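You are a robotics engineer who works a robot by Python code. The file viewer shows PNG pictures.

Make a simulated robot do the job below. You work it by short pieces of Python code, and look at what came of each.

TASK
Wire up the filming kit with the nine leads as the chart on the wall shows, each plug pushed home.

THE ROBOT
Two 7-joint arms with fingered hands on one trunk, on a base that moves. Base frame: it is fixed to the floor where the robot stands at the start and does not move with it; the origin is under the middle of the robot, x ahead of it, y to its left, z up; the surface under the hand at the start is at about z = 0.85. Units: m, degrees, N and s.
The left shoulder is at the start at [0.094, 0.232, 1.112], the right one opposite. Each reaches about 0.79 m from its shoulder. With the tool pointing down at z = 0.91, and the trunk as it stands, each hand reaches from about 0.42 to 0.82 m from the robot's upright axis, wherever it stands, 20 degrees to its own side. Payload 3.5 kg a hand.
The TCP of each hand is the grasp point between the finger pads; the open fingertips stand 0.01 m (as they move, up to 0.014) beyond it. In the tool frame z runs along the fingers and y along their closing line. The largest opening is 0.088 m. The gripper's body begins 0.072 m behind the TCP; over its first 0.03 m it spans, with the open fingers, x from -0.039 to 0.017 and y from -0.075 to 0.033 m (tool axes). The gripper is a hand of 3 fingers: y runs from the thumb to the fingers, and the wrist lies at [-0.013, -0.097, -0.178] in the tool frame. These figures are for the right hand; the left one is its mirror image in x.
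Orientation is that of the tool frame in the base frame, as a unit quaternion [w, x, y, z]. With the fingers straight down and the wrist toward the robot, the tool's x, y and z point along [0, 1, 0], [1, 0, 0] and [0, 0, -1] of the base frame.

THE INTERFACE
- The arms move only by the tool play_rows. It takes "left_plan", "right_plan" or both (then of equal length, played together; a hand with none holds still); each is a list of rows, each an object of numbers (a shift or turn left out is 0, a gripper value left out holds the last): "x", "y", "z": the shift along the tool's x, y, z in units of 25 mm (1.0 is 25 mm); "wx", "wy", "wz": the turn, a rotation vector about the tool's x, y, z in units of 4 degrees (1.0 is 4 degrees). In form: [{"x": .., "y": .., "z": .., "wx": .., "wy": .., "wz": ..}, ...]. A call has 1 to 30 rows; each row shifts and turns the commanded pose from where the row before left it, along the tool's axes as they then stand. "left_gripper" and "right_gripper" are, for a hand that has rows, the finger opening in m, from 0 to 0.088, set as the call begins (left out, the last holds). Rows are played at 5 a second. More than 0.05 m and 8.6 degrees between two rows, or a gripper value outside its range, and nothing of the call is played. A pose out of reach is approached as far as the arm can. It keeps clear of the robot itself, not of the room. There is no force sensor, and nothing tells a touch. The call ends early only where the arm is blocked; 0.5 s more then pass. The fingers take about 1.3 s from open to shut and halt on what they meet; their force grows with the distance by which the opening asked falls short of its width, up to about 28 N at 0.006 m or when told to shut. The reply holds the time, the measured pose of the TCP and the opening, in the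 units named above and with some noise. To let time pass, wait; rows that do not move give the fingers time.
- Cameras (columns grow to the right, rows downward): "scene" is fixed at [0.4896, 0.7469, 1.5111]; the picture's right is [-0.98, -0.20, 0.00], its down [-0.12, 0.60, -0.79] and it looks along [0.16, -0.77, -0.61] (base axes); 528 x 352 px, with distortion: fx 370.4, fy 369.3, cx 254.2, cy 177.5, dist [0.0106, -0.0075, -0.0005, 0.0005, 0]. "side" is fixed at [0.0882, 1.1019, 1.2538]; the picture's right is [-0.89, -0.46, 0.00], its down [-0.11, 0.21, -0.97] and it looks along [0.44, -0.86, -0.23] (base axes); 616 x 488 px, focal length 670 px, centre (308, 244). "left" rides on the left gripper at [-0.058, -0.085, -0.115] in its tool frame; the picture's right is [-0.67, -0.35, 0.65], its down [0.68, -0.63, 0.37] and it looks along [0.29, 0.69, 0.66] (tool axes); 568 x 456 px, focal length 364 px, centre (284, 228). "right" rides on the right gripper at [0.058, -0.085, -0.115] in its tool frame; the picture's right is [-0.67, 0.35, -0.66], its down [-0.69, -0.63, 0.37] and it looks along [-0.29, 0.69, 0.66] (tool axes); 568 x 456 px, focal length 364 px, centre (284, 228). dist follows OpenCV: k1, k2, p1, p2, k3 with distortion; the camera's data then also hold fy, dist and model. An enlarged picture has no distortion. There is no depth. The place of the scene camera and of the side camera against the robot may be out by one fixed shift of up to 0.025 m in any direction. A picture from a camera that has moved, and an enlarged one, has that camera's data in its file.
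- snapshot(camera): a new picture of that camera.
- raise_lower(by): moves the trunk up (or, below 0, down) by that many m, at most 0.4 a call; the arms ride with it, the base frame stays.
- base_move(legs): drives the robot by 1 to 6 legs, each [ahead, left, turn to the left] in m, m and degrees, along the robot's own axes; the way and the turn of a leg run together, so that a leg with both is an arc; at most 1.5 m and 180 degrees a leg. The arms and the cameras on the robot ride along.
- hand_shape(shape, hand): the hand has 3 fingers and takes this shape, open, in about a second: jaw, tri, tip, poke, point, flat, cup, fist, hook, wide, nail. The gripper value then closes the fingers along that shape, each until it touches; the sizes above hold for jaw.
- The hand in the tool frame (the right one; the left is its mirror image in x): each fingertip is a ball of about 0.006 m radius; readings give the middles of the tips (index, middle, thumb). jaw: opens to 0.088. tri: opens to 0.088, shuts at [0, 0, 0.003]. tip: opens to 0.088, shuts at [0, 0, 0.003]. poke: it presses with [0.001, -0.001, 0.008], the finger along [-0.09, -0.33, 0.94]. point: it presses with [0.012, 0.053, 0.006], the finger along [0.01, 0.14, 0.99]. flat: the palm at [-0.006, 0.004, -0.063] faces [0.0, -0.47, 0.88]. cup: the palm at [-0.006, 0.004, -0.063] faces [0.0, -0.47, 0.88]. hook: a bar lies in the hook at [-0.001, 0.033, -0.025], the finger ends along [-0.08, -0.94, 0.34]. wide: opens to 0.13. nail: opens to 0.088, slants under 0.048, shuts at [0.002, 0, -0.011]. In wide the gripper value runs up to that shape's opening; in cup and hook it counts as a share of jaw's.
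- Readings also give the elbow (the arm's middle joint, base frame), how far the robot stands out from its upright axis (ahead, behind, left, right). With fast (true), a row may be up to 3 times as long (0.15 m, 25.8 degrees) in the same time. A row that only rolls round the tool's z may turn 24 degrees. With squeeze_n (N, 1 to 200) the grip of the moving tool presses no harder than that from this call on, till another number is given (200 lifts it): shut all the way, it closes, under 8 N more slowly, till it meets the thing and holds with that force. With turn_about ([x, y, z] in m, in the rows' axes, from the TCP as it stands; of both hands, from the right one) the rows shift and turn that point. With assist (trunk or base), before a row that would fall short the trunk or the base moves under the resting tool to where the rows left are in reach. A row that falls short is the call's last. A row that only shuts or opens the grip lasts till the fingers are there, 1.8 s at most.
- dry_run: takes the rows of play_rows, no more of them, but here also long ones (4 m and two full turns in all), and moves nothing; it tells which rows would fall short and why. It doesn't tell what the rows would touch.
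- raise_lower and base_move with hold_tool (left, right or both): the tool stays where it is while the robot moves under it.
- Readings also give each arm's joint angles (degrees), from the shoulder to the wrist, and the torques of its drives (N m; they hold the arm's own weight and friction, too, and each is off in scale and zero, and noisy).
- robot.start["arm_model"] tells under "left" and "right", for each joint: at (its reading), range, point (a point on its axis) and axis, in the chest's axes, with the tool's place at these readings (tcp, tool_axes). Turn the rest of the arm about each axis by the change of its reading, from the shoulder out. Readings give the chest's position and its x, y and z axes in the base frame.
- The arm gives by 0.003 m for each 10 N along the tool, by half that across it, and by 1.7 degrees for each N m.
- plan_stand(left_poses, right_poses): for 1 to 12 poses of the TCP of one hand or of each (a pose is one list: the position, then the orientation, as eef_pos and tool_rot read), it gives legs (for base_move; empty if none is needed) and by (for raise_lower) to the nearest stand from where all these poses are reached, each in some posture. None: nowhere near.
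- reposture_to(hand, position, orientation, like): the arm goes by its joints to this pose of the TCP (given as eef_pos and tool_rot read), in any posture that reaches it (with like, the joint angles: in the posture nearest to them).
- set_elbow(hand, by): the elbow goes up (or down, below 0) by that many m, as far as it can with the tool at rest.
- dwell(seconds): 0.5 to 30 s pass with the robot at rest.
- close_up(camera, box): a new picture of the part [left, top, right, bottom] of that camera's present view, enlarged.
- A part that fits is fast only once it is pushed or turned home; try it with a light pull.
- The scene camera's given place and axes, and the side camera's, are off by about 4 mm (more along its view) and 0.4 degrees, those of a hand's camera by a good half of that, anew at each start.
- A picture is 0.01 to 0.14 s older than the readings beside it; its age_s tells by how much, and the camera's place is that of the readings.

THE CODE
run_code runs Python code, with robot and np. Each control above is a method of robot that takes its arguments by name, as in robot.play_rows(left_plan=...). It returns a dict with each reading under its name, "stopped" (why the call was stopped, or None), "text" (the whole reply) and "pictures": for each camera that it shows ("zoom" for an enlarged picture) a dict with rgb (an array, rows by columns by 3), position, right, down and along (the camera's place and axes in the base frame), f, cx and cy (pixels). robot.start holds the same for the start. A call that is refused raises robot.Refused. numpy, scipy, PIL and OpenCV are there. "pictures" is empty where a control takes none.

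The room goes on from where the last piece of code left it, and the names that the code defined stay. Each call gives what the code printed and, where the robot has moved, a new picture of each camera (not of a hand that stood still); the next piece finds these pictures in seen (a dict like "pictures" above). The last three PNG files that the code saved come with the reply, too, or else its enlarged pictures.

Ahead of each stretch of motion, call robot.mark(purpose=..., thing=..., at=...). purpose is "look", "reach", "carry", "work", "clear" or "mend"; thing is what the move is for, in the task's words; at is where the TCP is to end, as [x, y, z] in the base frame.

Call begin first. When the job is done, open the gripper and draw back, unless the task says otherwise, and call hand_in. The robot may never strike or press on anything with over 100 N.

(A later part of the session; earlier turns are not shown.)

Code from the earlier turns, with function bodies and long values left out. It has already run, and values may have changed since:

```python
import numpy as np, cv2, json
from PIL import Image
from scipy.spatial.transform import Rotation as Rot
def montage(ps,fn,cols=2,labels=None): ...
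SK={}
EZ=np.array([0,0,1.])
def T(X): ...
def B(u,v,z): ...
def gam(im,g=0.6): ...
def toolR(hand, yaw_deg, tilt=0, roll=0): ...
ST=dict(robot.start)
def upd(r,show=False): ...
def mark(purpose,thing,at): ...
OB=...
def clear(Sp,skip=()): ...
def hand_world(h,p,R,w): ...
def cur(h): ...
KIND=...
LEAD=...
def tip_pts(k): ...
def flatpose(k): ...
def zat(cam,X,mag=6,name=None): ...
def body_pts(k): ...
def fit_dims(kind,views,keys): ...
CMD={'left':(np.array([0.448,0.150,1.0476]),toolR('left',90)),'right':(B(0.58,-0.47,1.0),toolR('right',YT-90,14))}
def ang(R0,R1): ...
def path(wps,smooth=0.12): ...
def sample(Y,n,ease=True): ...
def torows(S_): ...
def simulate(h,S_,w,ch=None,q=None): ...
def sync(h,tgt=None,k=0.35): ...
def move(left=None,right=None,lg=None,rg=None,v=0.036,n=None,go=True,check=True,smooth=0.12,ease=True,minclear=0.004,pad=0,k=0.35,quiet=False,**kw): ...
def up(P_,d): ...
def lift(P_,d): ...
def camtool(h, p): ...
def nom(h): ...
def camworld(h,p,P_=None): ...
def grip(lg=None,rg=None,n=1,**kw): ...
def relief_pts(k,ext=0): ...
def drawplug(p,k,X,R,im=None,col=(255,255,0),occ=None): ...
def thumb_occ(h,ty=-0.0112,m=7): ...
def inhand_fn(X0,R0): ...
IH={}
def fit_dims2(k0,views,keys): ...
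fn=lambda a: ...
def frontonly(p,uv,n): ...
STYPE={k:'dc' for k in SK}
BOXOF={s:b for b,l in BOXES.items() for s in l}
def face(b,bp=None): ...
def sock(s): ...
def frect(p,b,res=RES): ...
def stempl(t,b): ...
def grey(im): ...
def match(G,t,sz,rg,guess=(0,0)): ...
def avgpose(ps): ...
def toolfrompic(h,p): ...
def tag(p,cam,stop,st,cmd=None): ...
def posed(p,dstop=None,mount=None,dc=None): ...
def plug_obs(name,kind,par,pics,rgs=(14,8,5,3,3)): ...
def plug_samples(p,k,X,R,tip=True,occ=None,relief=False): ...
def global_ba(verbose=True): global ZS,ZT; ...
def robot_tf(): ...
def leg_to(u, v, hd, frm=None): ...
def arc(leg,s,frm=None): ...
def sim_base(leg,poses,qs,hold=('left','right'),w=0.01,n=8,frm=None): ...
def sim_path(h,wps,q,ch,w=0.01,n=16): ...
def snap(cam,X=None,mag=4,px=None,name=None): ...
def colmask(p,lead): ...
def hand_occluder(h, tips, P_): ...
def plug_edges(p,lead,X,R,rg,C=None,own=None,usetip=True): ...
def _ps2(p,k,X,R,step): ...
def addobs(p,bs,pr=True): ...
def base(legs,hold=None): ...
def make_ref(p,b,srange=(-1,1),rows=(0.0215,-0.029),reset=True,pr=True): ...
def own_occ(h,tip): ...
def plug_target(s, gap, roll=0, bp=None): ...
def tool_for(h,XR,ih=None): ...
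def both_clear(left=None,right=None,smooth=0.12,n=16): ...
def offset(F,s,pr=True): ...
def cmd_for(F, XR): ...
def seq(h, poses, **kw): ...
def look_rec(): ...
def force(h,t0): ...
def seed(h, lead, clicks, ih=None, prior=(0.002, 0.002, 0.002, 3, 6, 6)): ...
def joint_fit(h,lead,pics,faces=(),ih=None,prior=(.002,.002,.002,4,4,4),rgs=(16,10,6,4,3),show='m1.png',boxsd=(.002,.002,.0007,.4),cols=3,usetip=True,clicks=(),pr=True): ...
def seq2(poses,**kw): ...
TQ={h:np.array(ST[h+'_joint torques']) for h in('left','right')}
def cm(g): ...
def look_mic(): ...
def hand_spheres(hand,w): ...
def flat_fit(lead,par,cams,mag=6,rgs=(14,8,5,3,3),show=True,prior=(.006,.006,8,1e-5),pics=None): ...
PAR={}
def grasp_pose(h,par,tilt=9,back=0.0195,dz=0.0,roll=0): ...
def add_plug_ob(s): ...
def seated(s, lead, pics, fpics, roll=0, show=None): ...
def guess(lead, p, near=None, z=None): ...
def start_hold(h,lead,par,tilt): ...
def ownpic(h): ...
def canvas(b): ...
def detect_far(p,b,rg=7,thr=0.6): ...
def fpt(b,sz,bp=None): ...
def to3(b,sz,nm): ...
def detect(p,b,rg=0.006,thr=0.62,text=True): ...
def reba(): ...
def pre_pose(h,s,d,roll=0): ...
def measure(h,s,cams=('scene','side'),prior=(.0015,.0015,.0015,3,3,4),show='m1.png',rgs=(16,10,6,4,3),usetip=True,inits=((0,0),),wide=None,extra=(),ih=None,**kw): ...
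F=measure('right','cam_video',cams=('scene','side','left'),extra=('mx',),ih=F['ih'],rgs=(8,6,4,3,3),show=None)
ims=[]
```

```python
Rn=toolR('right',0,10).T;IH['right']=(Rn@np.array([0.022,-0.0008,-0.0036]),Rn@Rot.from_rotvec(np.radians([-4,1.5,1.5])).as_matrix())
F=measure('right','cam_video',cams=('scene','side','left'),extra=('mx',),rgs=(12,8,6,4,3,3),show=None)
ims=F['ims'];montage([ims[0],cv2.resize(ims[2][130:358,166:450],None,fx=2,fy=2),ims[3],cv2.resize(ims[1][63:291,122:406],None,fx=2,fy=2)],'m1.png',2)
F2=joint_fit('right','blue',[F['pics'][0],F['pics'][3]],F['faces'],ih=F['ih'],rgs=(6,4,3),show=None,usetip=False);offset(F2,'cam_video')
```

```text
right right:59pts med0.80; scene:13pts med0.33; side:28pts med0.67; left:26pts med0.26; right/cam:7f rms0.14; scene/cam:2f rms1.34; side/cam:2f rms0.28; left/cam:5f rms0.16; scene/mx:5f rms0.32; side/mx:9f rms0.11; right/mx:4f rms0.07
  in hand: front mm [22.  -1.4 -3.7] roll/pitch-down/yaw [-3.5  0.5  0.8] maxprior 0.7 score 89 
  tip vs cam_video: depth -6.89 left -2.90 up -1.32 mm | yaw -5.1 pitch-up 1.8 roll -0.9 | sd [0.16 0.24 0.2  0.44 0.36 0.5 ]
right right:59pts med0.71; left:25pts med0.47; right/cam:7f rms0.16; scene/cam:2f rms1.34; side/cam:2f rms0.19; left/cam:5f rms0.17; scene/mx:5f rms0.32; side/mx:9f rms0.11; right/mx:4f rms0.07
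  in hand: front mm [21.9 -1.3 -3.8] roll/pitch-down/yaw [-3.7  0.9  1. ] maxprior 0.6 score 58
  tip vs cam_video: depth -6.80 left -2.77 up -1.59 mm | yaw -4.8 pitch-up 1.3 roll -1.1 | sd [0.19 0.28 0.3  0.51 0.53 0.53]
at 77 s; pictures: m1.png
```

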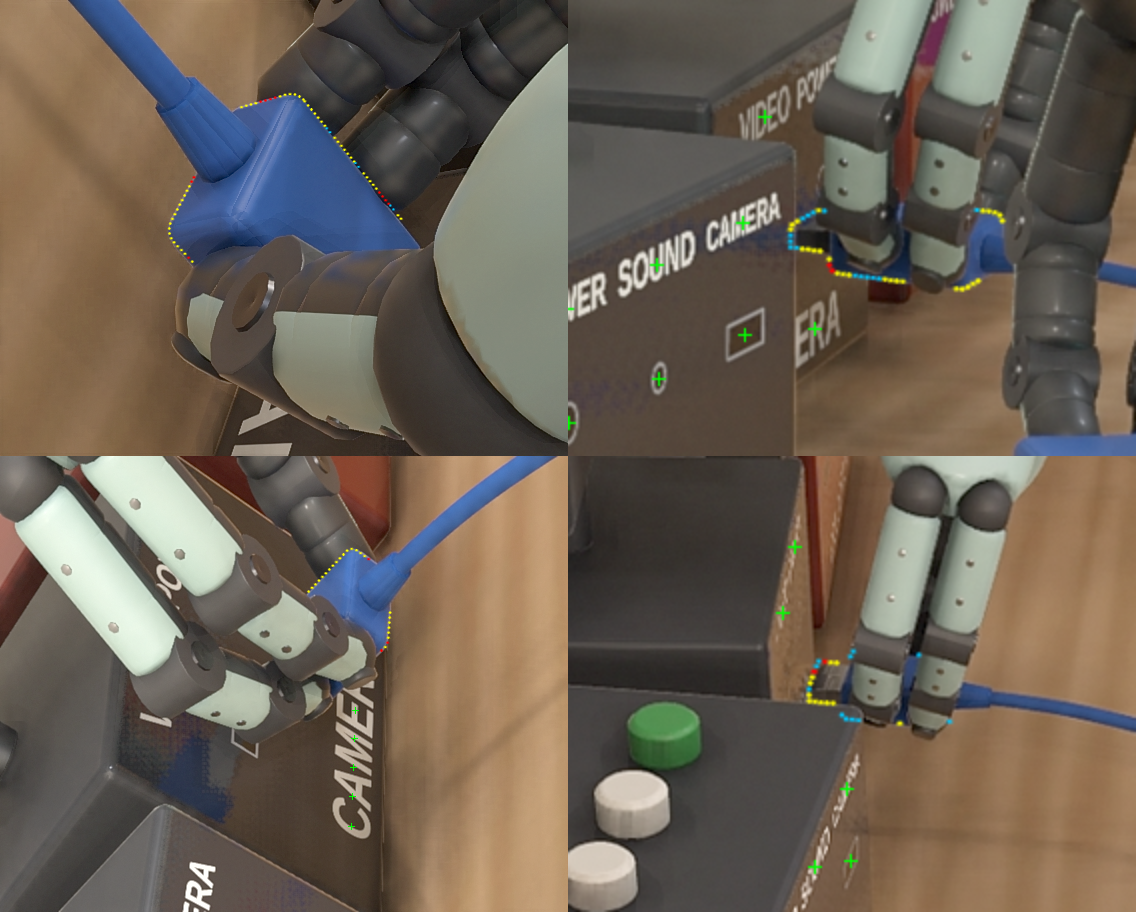

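```python
print(KIND); print(LEAD); print(OB.keys()); print(IH); print(TQ); print(PAR); print(STYPE)
for k,v in SK.items(): print(k, T(np.array(v)).round(4) if np.ndim(v)==1 else v)
```

```text
{'hdmi': {'L': 0.03, 'W': 0.02, 'H': 0.012, 'tl': 0.009, 'tw': 0.014, 'th': 0.0045, 'r': 0.002, 'rl': 0.01, 'r0': 0.004, 'r1': 0.0028}, 'usb': {'L': 0.03, 'W': 0.016, 'H': 0.012, 'tl': 0.0095, 'tw': 0.012, 'th': 0.0045, 'r': 0.002, 'rl': 0.01, 'r0': 0.004, 'r1': 0.0028}, 'dc': {'L': 0.03, 'W': 0.012, 'H': 0.012, 'tl': 0.0095, 'td': 0.0055, 'r': 0.002, 'rl': 0.01, 'r0': 0.004, 'r1': 0.0028}, 'j6': {'L': 0.03, 'W': 0.015, 'H': 0.015, 'tl': 0.0295, 'td': 0.00635, 'r': 0.0026, 'rl': 0.01, 'r0': 0.004, 'r1': 0.0028}, 'j3': {'L': 0.03, 'W': 0.012, 'H': 0.012, 'tl': 0.014, 'td': 0.0035, 'r': 0.002, 'rl': 0.01, 'r0': 0.004, 'r1': 0.0028}}
{'blue': 'hdmi', 'teal': 'hdmi', 'white': 'usb', 'red': 'dc', 'yellow': 'dc', 'orange': 'dc', 'pink': 'dc', 'purple': 'j6', 'green': 'j3'}
dict_keys(['table', 'wall', 'chart', 'sidewall', 'rail', 'mon', 'screen', 'supply', 'mixerA', 'mixerB', 'mixerC', 'buttons', 'cambase', 'cambody', 'lens', 'rec', 'knobs', 'lamp', 'pole', 'panel', 'mic', 'michead', 'lens2', 'lens3', 'plug_rec_mic'])
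{'left': (array([0.0194, 0.0018, 0.0075]), array([[ 0.9858, -0.0072,  0.1677],
       [-0.0066, -1.    , -0.0041],
       [ 0.1677,  0.003 , -0.9858]])), 'right': (array([-0.021 , -0.0008,  0.0074]), array([[-0.9794,  0.0387, -0.198 ],
       [ 0.0252,  0.9972,  0.0701],
       [ 0.2002,  0.0636, -0.9777]]))}
{'left': array([15.43,  5.35,  4.24,  1.88,  0.15,  0.45,  0.03]), 'right': array([16.17,  5.31,  5.22, -0.66, -0.15, -0.12, -0.13])}
{'blueR': array([  0.7039,  -0.6088, -88.1543]), 'blueL': array([ 0.6811,  0.0865, 91.8189]), 'whiteR': array([  0.4376,  -0.4857, -90.3113]), 'yelR': array([  0.387,  -0.61 , -92.   ]), 'greenR': array([  0.5072,  -0.6094, -78.9951]), 'redL': array([ 0.6074,  0.0786, 89.8382])}
{'mx_screen': 'hdmi', 'mx_power': 'dc', 'mx_sound': 'j3', 'mx_cam': 'hdmi', 'cam_video': 'hdmi', 'cam_power': 'dc', 'su_usb': 'usb', 'su_9': 'dc', 'su_12': 'dc', 'su_19': 'dc', 'su_24': 'dc', 'mon_video': 'hdmi', 'mon_power': 'dc', 'lamp': 'dc', 'rec_mic': 'j6', 'mic': 'j6', 'rec_power': 'usb', 'rec_out': 'j3'}
mx_screen [ 0.7305 -0.2133  0.891 ]
mx_power [ 0.7262 -0.251   0.891 ]
mx_sound [ 0.7219 -0.2888  0.891 ]
mx_cam [ 0.7176 -0.3265  0.891 ]
cam_video [ 0.7434 -0.4188  0.891 ]
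cam_power [ 0.7436 -0.4568  0.891 ]
su_usb [ 0.7238 -0.1443  0.891 ]
su_9 [ 0.723  -0.1063  0.891 ]
su_12 [ 0.7221 -0.0683  0.891 ]
su_19 [ 0.7213 -0.0304  0.891 ]
su_24 [0.7205 0.0076 0.891 ]
mon_video [0.7397 0.0982 0.891 ]
mon_power [0.7394 0.1362 0.891 ]
lamp [0.5931 0.1799 0.891 ]
rec_mic [ 0.7457 -0.6216  0.891 ]
mic [ 0.5025 -0.704   0.891 ]
rec_power [ 0.7444 -0.5456  0.891 ]
rec_out [ 0.745  -0.5836  0.891 ]
at 77 s; pictures: none, as the robot has not moved
```

```python
a=robot.snapshot(camera='scene')['pictures']['scene'];b=robot.snapshot(camera='side')['pictures']['side']
Image.fromarray(cv2.resize(a['rgb'],None,fx=2.2,fy=2.2,interpolation=cv2.INTER_CUBIC)).save('ov1.png')
Image.fromarray(cv2.resize(b['rgb'],None,fx=1.8,fy=1.8,interpolation=cv2.INTER_CUBIC)).save('ov2.png')
```

```text
at 77 s; pictures: ov1.png, ov2.png
```

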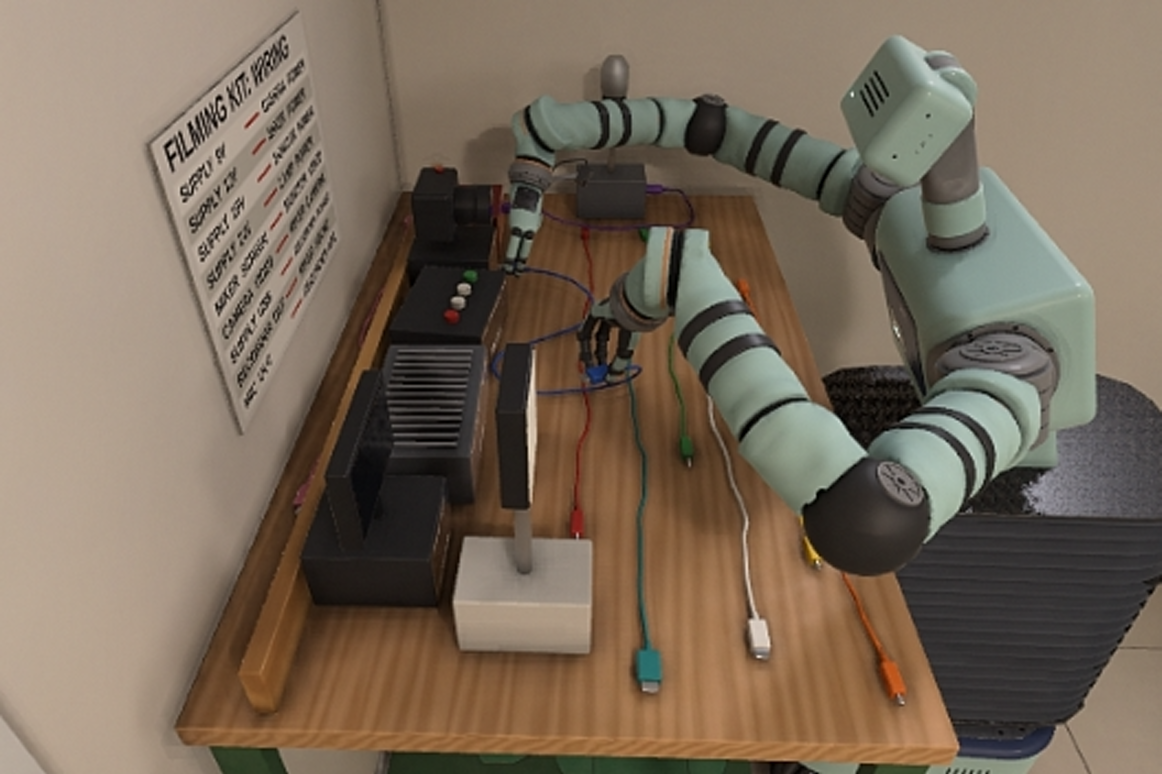

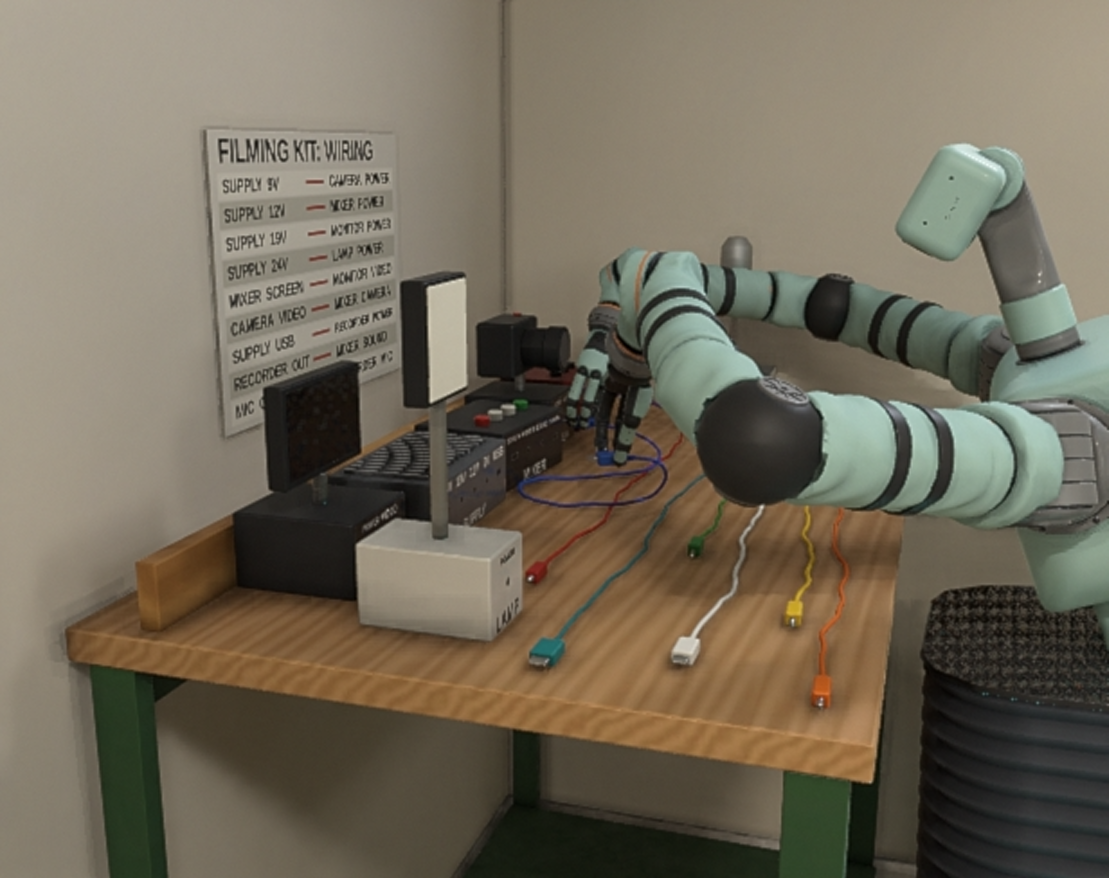

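```python
offset(F,'cam_video');offset(F2,'cam_video');print(F['bp'],T(F['tool'][0]),T(F['cmd'][0]),T(CMD['right'][0]),T(cur('right')[0]))
IH['right']=F['ih']
tl=KIND['hdmi']['tl']
P1=cmd_for(F,plug_target('cam_video',tl+0.003,0,F['bp']['cam']))
Pend=cmd_for(F,plug_target('cam_video',0,0,F['bp']['cam']))
print(T(P1[0]),ang(P1[1],CMD['right'][1]))
for P in (P1,Pend): print(clear(hand_world('right',*P,0.012),('table',)))
```

```text
tip vs cam_video: depth -6.89 left -2.90 up -1.32 mm | yaw -5.1 pitch-up 1.8 roll -0.9 | sd [0.16 0.24 0.2  0.44 0.36 0.5 ]
  tip vs cam_video: depth -6.80 left -2.77 up -1.59 mm | yaw -4.8 pitch-up 1.3 roll -1.1 | sd [0.19 0.28 0.3  0.51 0.53 0.53]
{'cam': array([ 0.7435, -0.4385,  0.8909,  0.3429]), 'mx': array([ 0.7241, -0.2702,  0.8909, -6.5191])} [ 0.7056 -0.4183  0.8923] [ 0.7065 -0.417   0.8933] [ 0.7065 -0.417   0.8933] [ 0.7065 -0.4179  0.8926]
[ 0.7102 -0.4169  0.8955] 5.463626722302486
(0.0175, 'lens2', 47)
(0.0057, 'lens2', 46)
at 77 s; pictures: none, as the robot has not moved
```

```python
mark('carry','blue lead plug to CAMERA VIDEO',Pend[0])
def mid(a,b,s): 
    return a[0]+s*(b[0]-a[0]), a[1]@Rot.from_rotvec(s*Rot.from_matrix(a[1].T@b[1]).as_rotvec()).as_matrix()
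seq('right',[mid(CMD['right'],P1,0.5),P1])
TQ['right']=np.array(ST['right_joint torques'])
F=measure('right','cam_video',cams=('scene','side','left'),extra=('mx',),prior=(.0007,.0007,.0007,1.5,1.5,1.5),show='b1.png')
```

```text
right reading minus command mm [-0.2  0.  -0.7] deg 0.44 w 0.0143 torques [15.8, 4.32, 5.46, -0.25, 0.19, 0.25, -0.01]
right right:58pts med0.94; scene:16pts med0.97; side:28pts med1.02; left:29pts med0.67; right/cam:7f rms0.19; scene/cam:2f rms1.13; side/cam:2f rms0.38; left/cam:5f rms0.21; scene/mx:5f rms0.36; side/mx:9f rms0.15; right/mx:8f rms0.12
  in hand: front mm [22.  -1.1 -4.1] roll/pitch-down/yaw [-3.2  0.8  1.2] maxprior 1.3 score 82 
  tip vs cam_video: depth -3.25 left 0.88 up 0.11 mm | yaw 0.6 pitch-up -0.3 roll 0.9 | sd [0.16 0.21 0.17 0.41 0.31 0.48]
at 77 s; pictures: scene, right, side, b1.png
```

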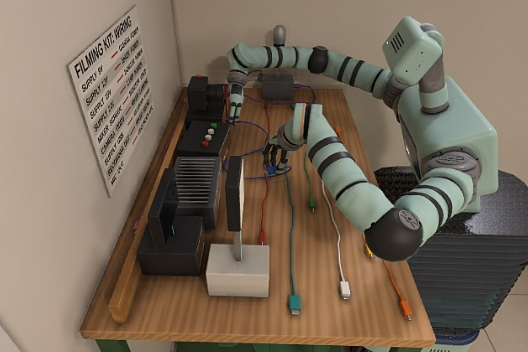

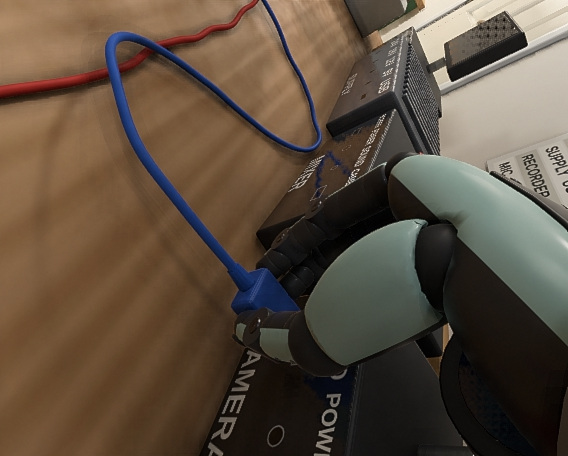

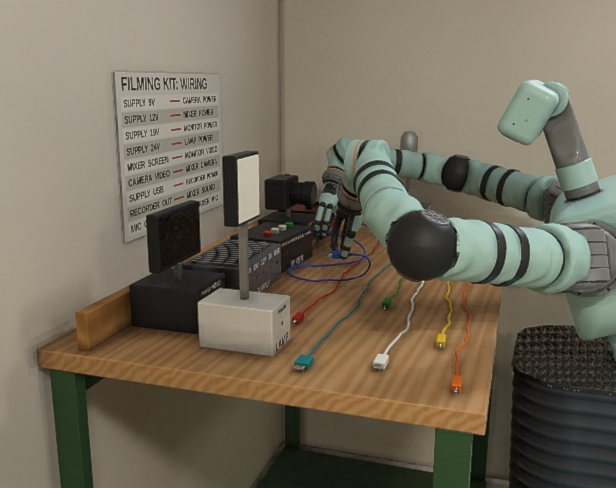

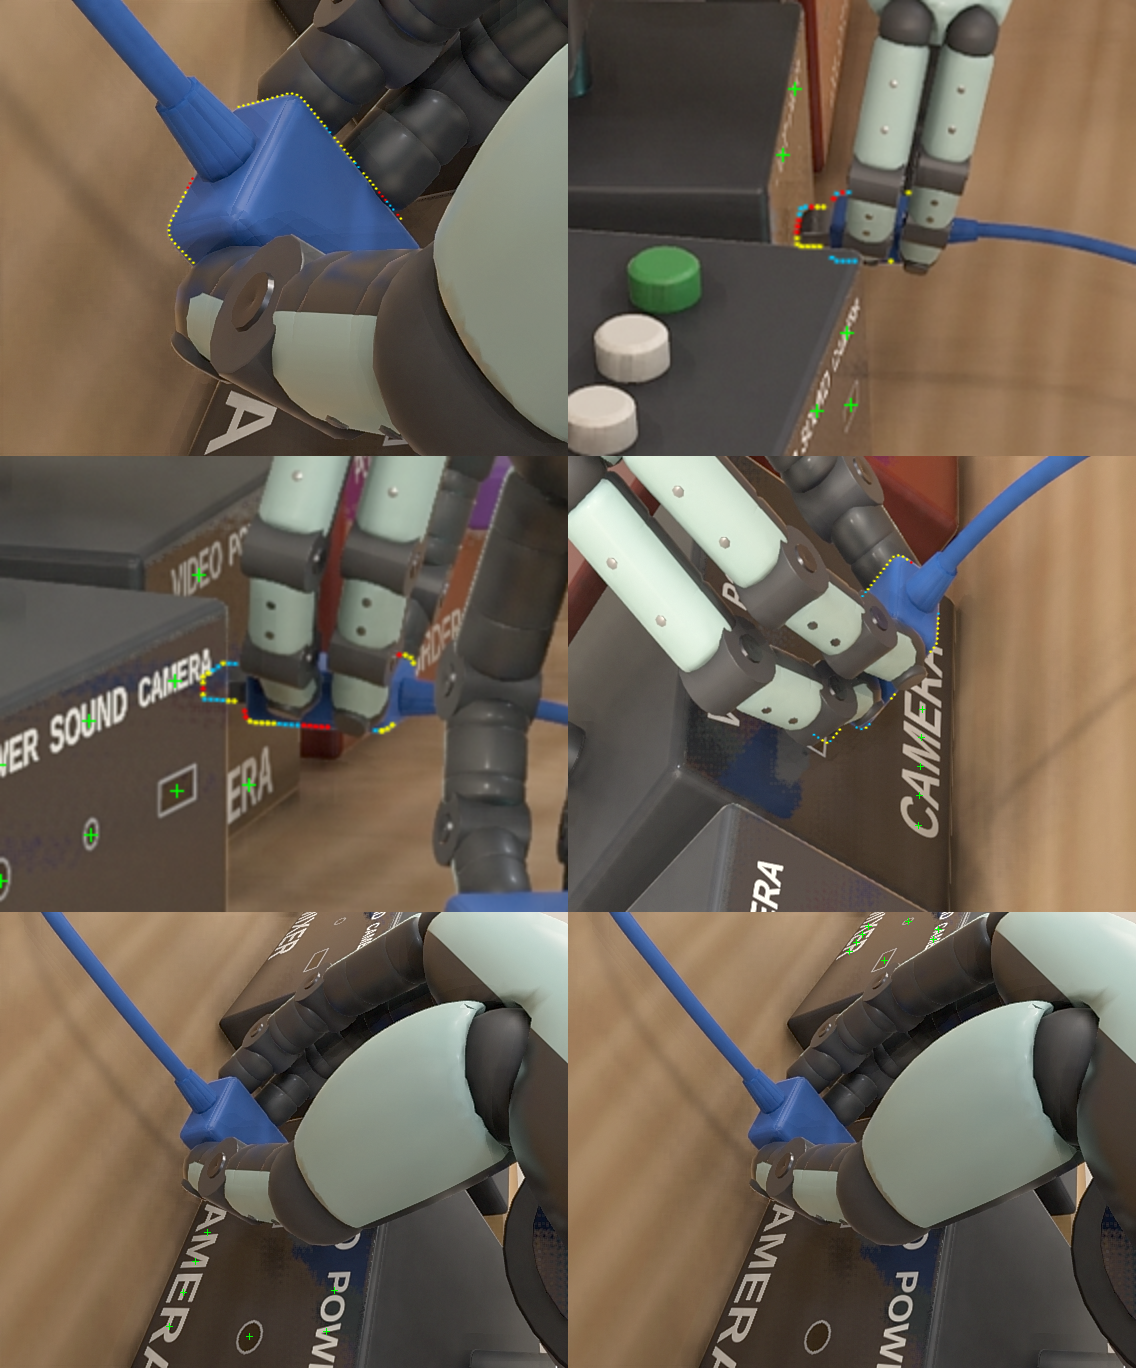

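```python
IH['right']=F['ih'];bpc=F['bp']['cam']
def tg(F,s,g,roll=0,dl=0,du=0):
    X,R=plug_target(s,g,roll,F['bp'][BOXOF[s]]);c,n,l=face(BOXOF[s],F['bp'][BOXOF[s]]);return cmd_for(F,(X+dl*l+du*EZ,R))
mark('work','blue lead plug into CAMERA VIDEO',tg(F,'cam_video',0)[0])
seq2({'right':[tg(F,'cam_video',g,0,0.0002) for g in (0.0105,0.007,0.004,0.001)]})
F1=measure('right','cam_video',cams=('scene','side','left'),extra=('mx',),prior=(.001,.001,.001,2,2,2),show='b1.png')
```

```text
right reading minus command mm [-0.5  1.4  0.5] deg 0.32 w 0.0145 force [ 9.1 -1.1 -0.5]
right right:58pts med0.72; scene:17pts med0.92; side:25pts med0.53; left:23pts med0.84; right/cam:7f rms0.09; scene/cam:2f rms1.32; side/cam:1f rms0.57; left/cam:6f rms0.13; scene/mx:5f rms0.30; side/mx:9f rms0.12; right/mx:4f rms0.15
  in hand: front mm [19.8 -1.6 -4.1] roll/pitch-down/yaw [-2.6  1.  -0.6] maxprior 0.6 score 82 
  tip vs cam_video: depth 4.51 left 0.67 up 0.17 mm | yaw -1.8 pitch-up -0.2 roll 0.5 | sd [0.17 0.24 0.21 0.46 0.39 0.53]
at 79 s; pictures: scene, right, side, b1.png
```

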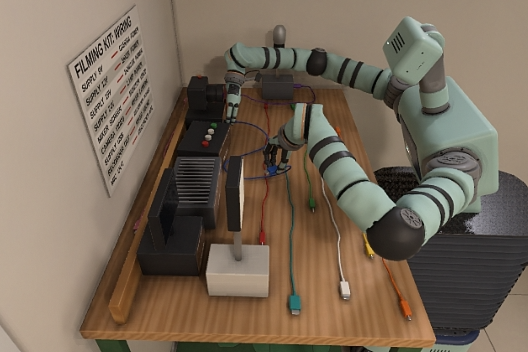

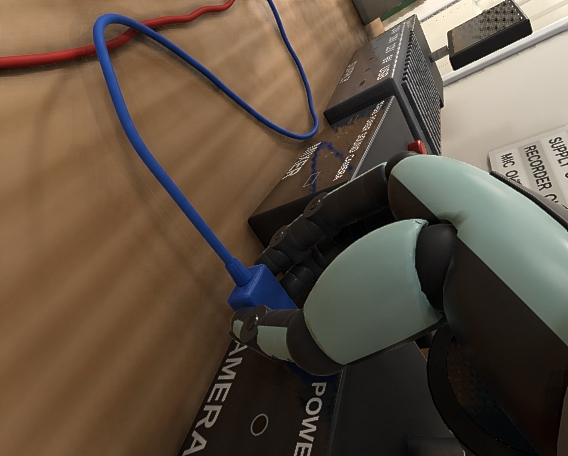

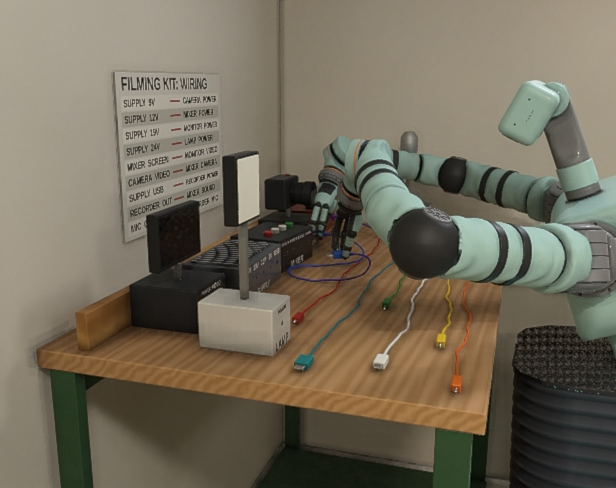

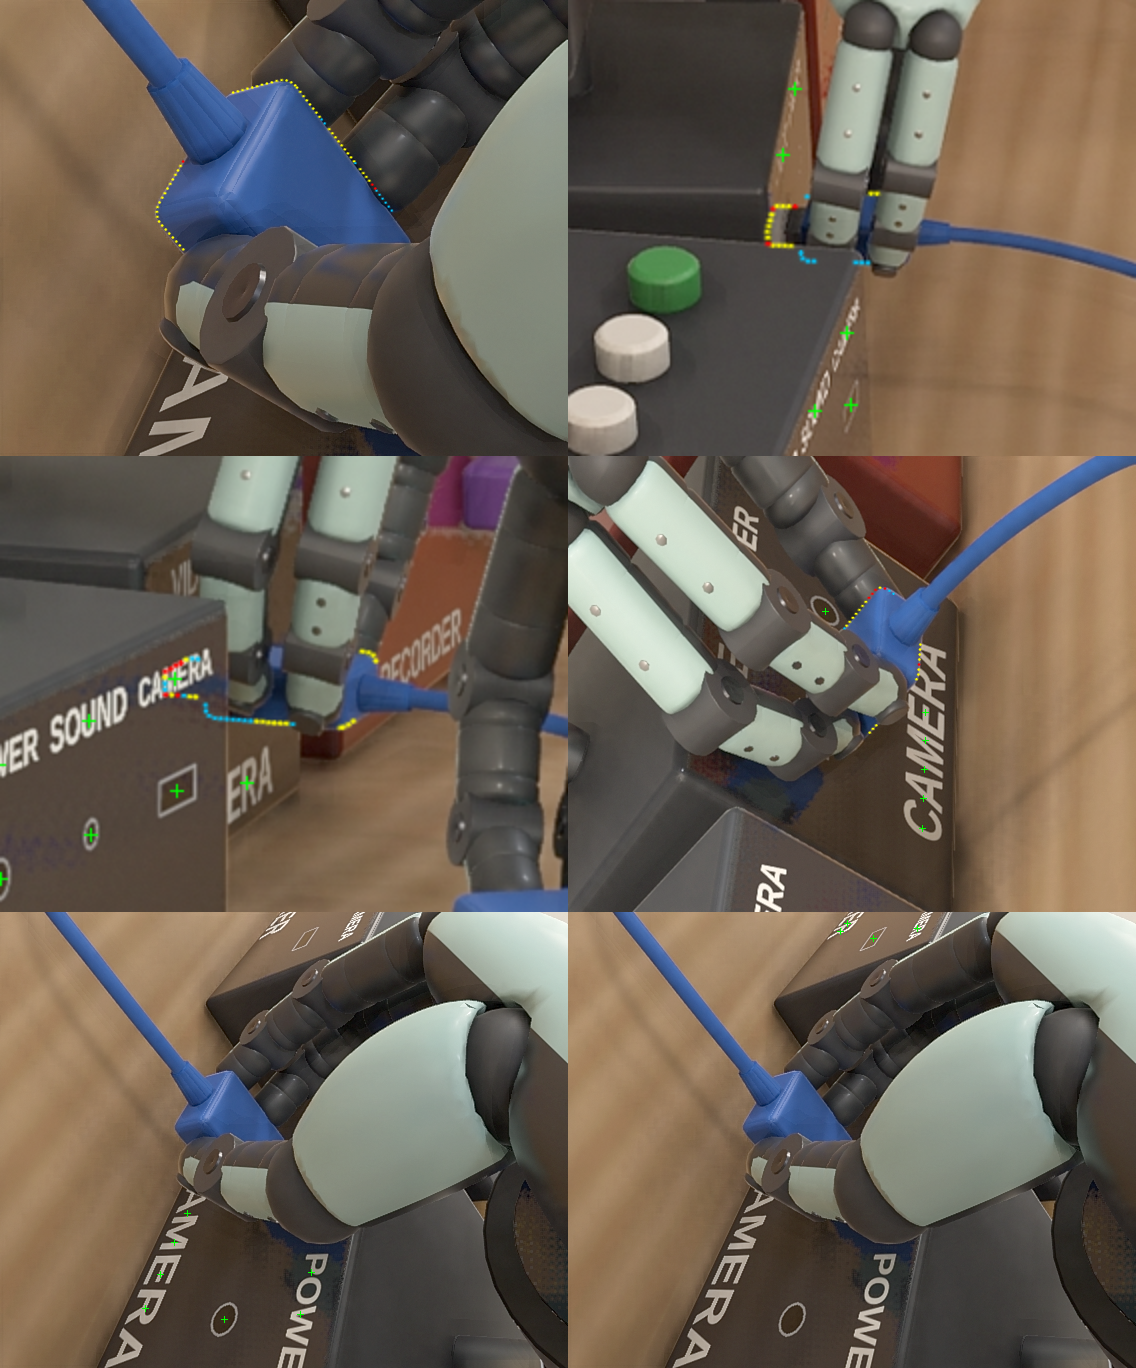

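```python
seq2({'right':[tg(F,'cam_video',g,0,0.0002) for g in (-0.002,-0.004,-0.006)]})
F1=measure('right','cam_video',cams=('scene','side','left'),extra=('mx',),prior=(.0015,.001,.001,2,2,2),show='b1.png',ih=F1['ih']);print(F1['bp'])
```

```text
right reading minus command mm [-2.3  0.4  0.8] deg 0.18 w 0.0148 force [11.4 -0.1  0.1]
right right:60pts med0.75; scene:4pts med1.31; side:23pts med0.96; left:25pts med0.76; right/cam:8f rms0.18; scene/cam:1f rms0.07; side/cam:1f rms0.17; left/cam:8f rms0.14; scene/mx:5f rms0.31; side/mx:9f rms0.11; right/mx:1f rms0.16
  in hand: front mm [18.9 -1.4 -4.7] roll/pitch-down/yaw [-3.6  3.5  0.2] maxprior 0.7 score 73 
  tip vs cam_video: depth 9.02 left 0.62 up -0.13 mm | yaw -1.0 pitch-up -2.5 roll -0.6 | sd [0.17 0.26 0.22 0.47 0.42 0.49]
{'cam': array([ 0.7441, -0.4379,  0.8909,  0.4025]), 'mx': array([ 0.724 , -0.2701,  0.8909, -6.5338])}
at 80 s; pictures: scene, right, side, b1.png
```

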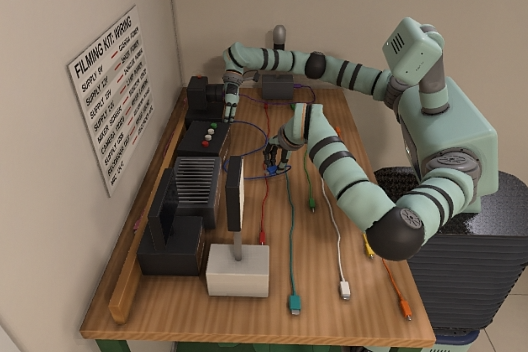

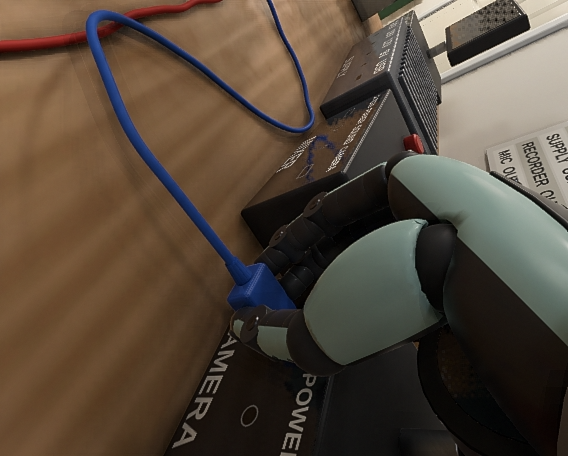

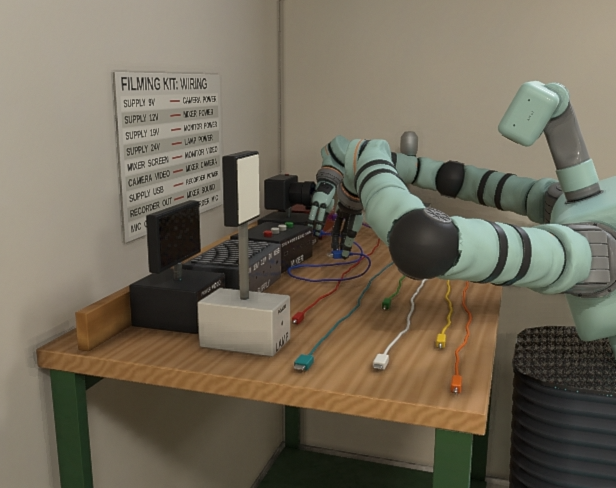

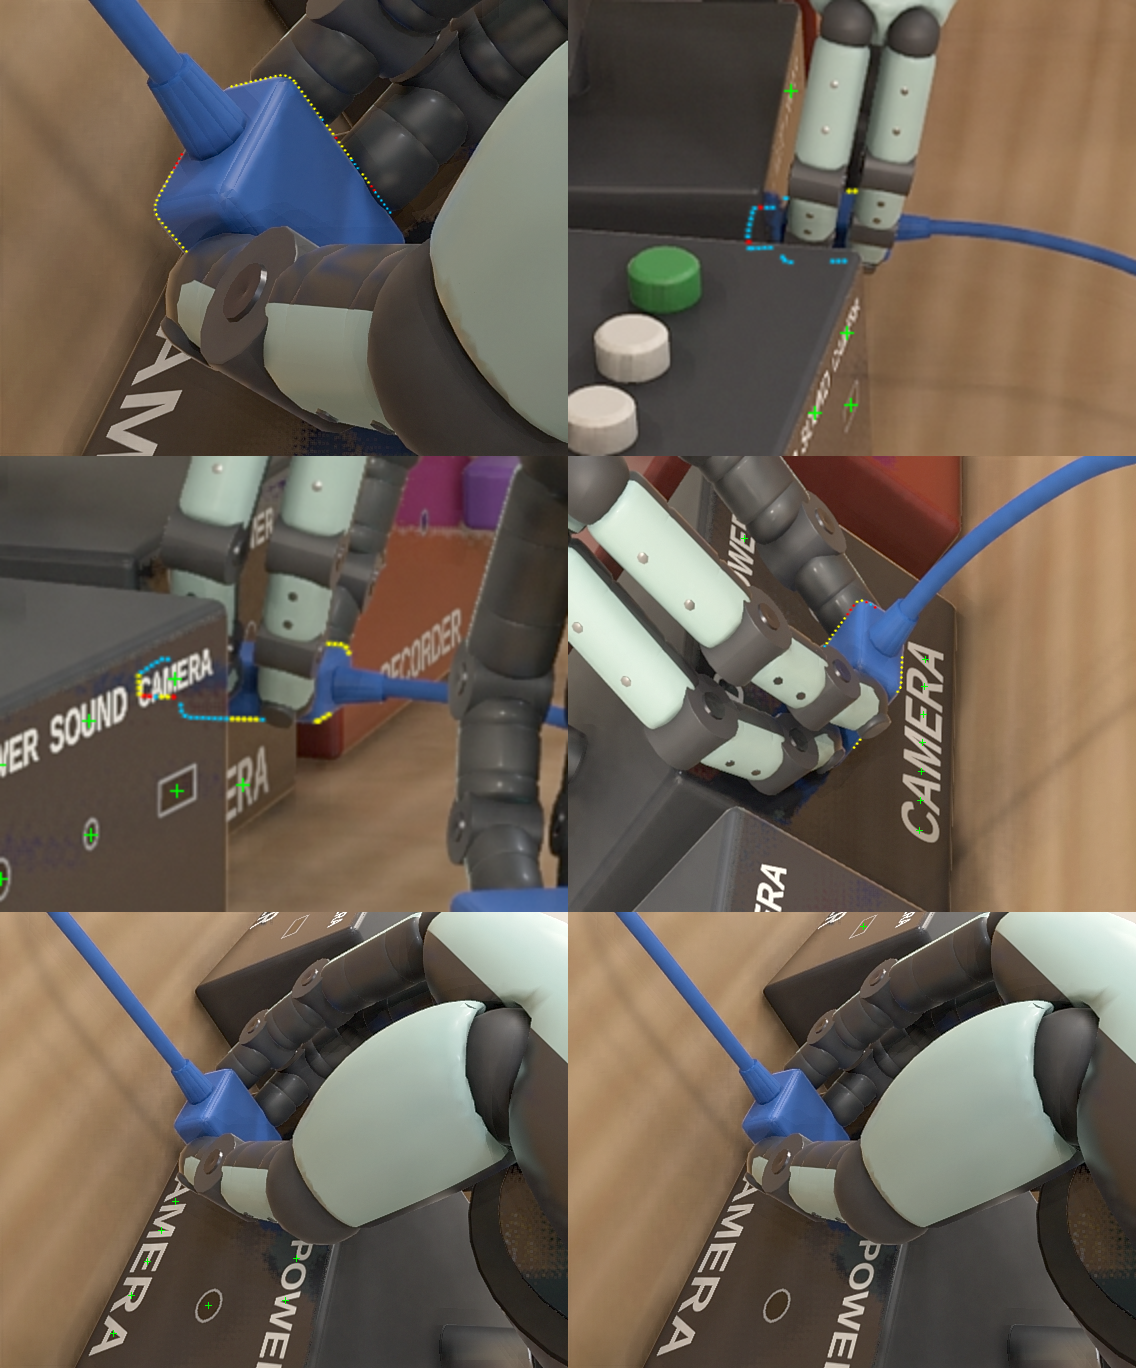

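```python
Xl=B(0.74,-0.435,1.0)
a=snap('scene',Xl,5);b=snap('side',Xl,5);c=snap('left',Xl,2.5);d=snap('left',B(0.744,-0.43,0.87),3.5)
montage([a,b,c,d],'b2.png',2)
print(OB['lens'],OB['lens2'],OB['lens3'],OB['cambody'],clear(hand_world('right',*cur('right'),0.0148),('table',)))
```

```text
(0.742, 0.79, -0.467, -0.411, 0.9735, 0.9975) (0.742, 0.79, -0.461, -0.417, 0.9645, 1.0065) (0.742, 0.79, -0.451, -0.427, 0.957, 1.014) (0.79, 0.85, -0.492, -0.388, 0.95, 1.028) (0.0027, 'lens2', 46)
at 80 s; pictures: b2.png
```

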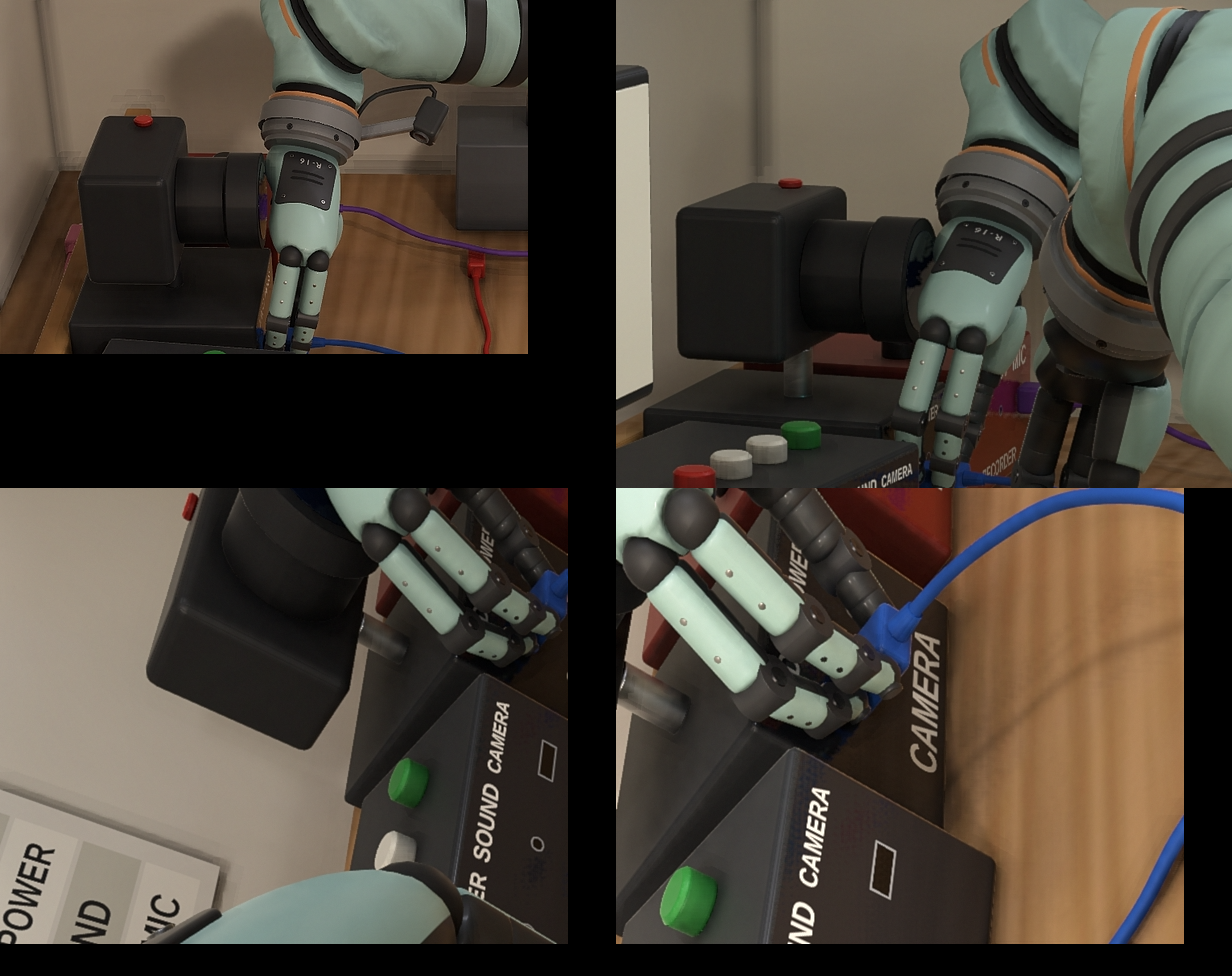

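```python
ims=[]
for G_ in (F,F1):
    for j in (1,2):
        ims.append(G_['pics'][j]['rgb'])
print([i.shape for i in ims],[ (G_['pics'][1]['cx'],G_['pics'][1]['cy']) for G_ in (F,F1)])
montage([gam(i) if False else i for i in ims],'b2.png',2)
```

```text
[(354, 528, 3), (488, 616, 3), (354, 528, 3), (488, 616, 3)] [(414.0, 514.3), (414.0, 514.3)]
at 80 s; pictures: b2.png
```

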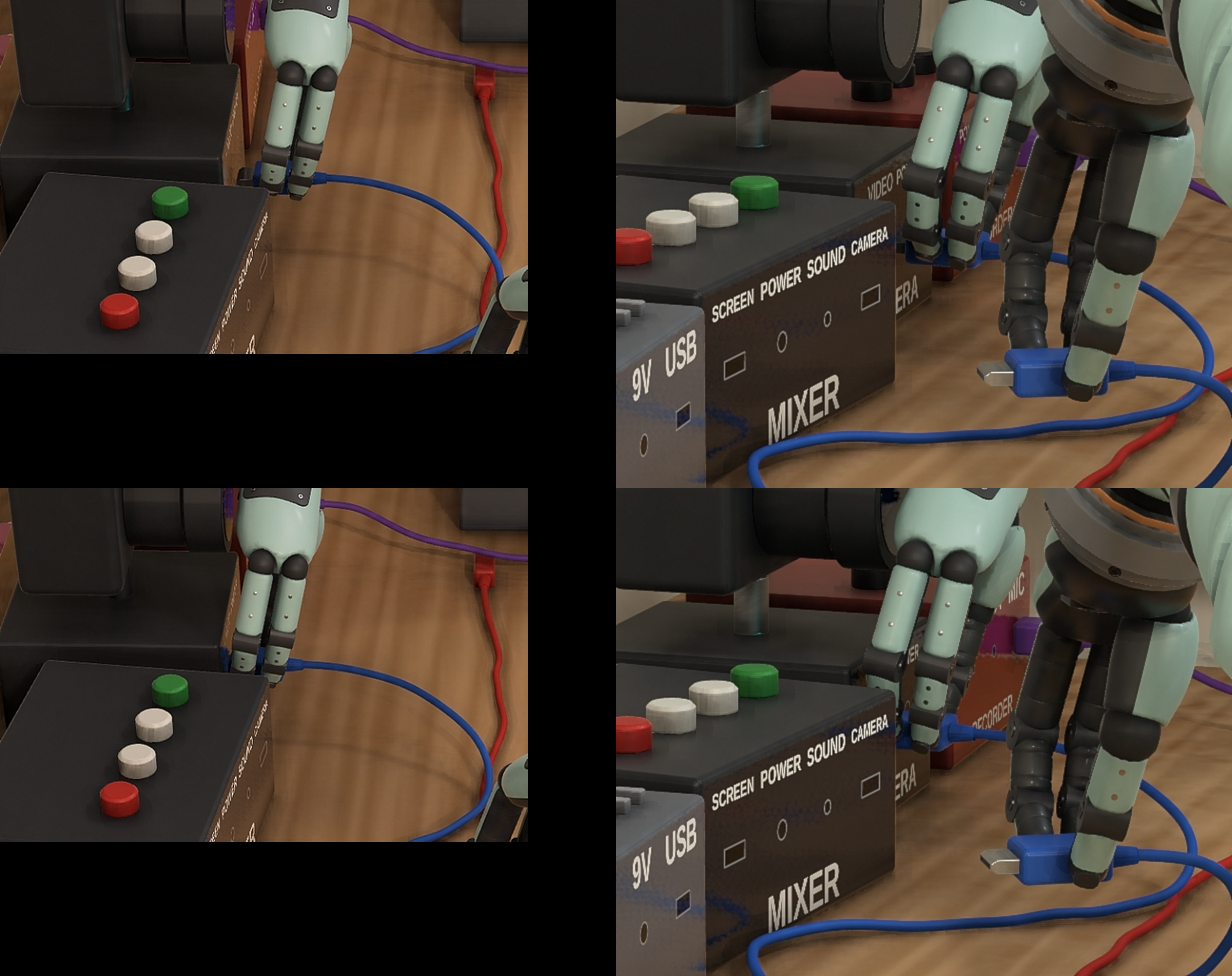

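```python
mark('work','light pull on blue plug in CAMERA VIDEO',tg(F,'cam_video',0.0035)[0])
seq2({'right':[tg(F,'cam_video',g,0,0.0002) for g in (-0.003,0.0,0.002,0.003)]})
F2=measure('right','cam_video',cams=('scene','side','left'),extra=('mx',),prior=(.002,.001,.001,2,2,2),show='b1.png',ih=F1['ih']);print(F2['bp'])
```

```text
right reading minus command mm [ 2.  -0.2 -0.5] deg 0.18 w 0.0148 force [-8.3  0.5  0.1]
right right:53pts med0.66; scene:2pts med1.49; side:18pts med0.64; left:21pts med0.69; right/cam:8f rms0.10; scene/cam:1f rms2.26; side/cam:1f rms0.66; left/cam:8f rms0.12; scene/mx:5f rms0.33; side/mx:9f rms0.12; right/mx:2f rms0.17
  in hand: front mm [22.4 -0.4 -4.1] roll/pitch-down/yaw [-3.   1.8  2.9] maxprior 0.6 score 61 
  tip vs cam_video: depth 8.91 left 1.10 up -0.77 mm | yaw 1.7 pitch-up -0.7 roll -0.0 | sd [0.17 0.25 0.21 0.46 0.42 0.58]
{'cam': array([ 0.7441, -0.4378,  0.8913,  0.4146]), 'mx': array([ 0.7239, -0.2691,  0.8909, -6.4894])}
at 81 s; pictures: scene, right, side, b1.png
```

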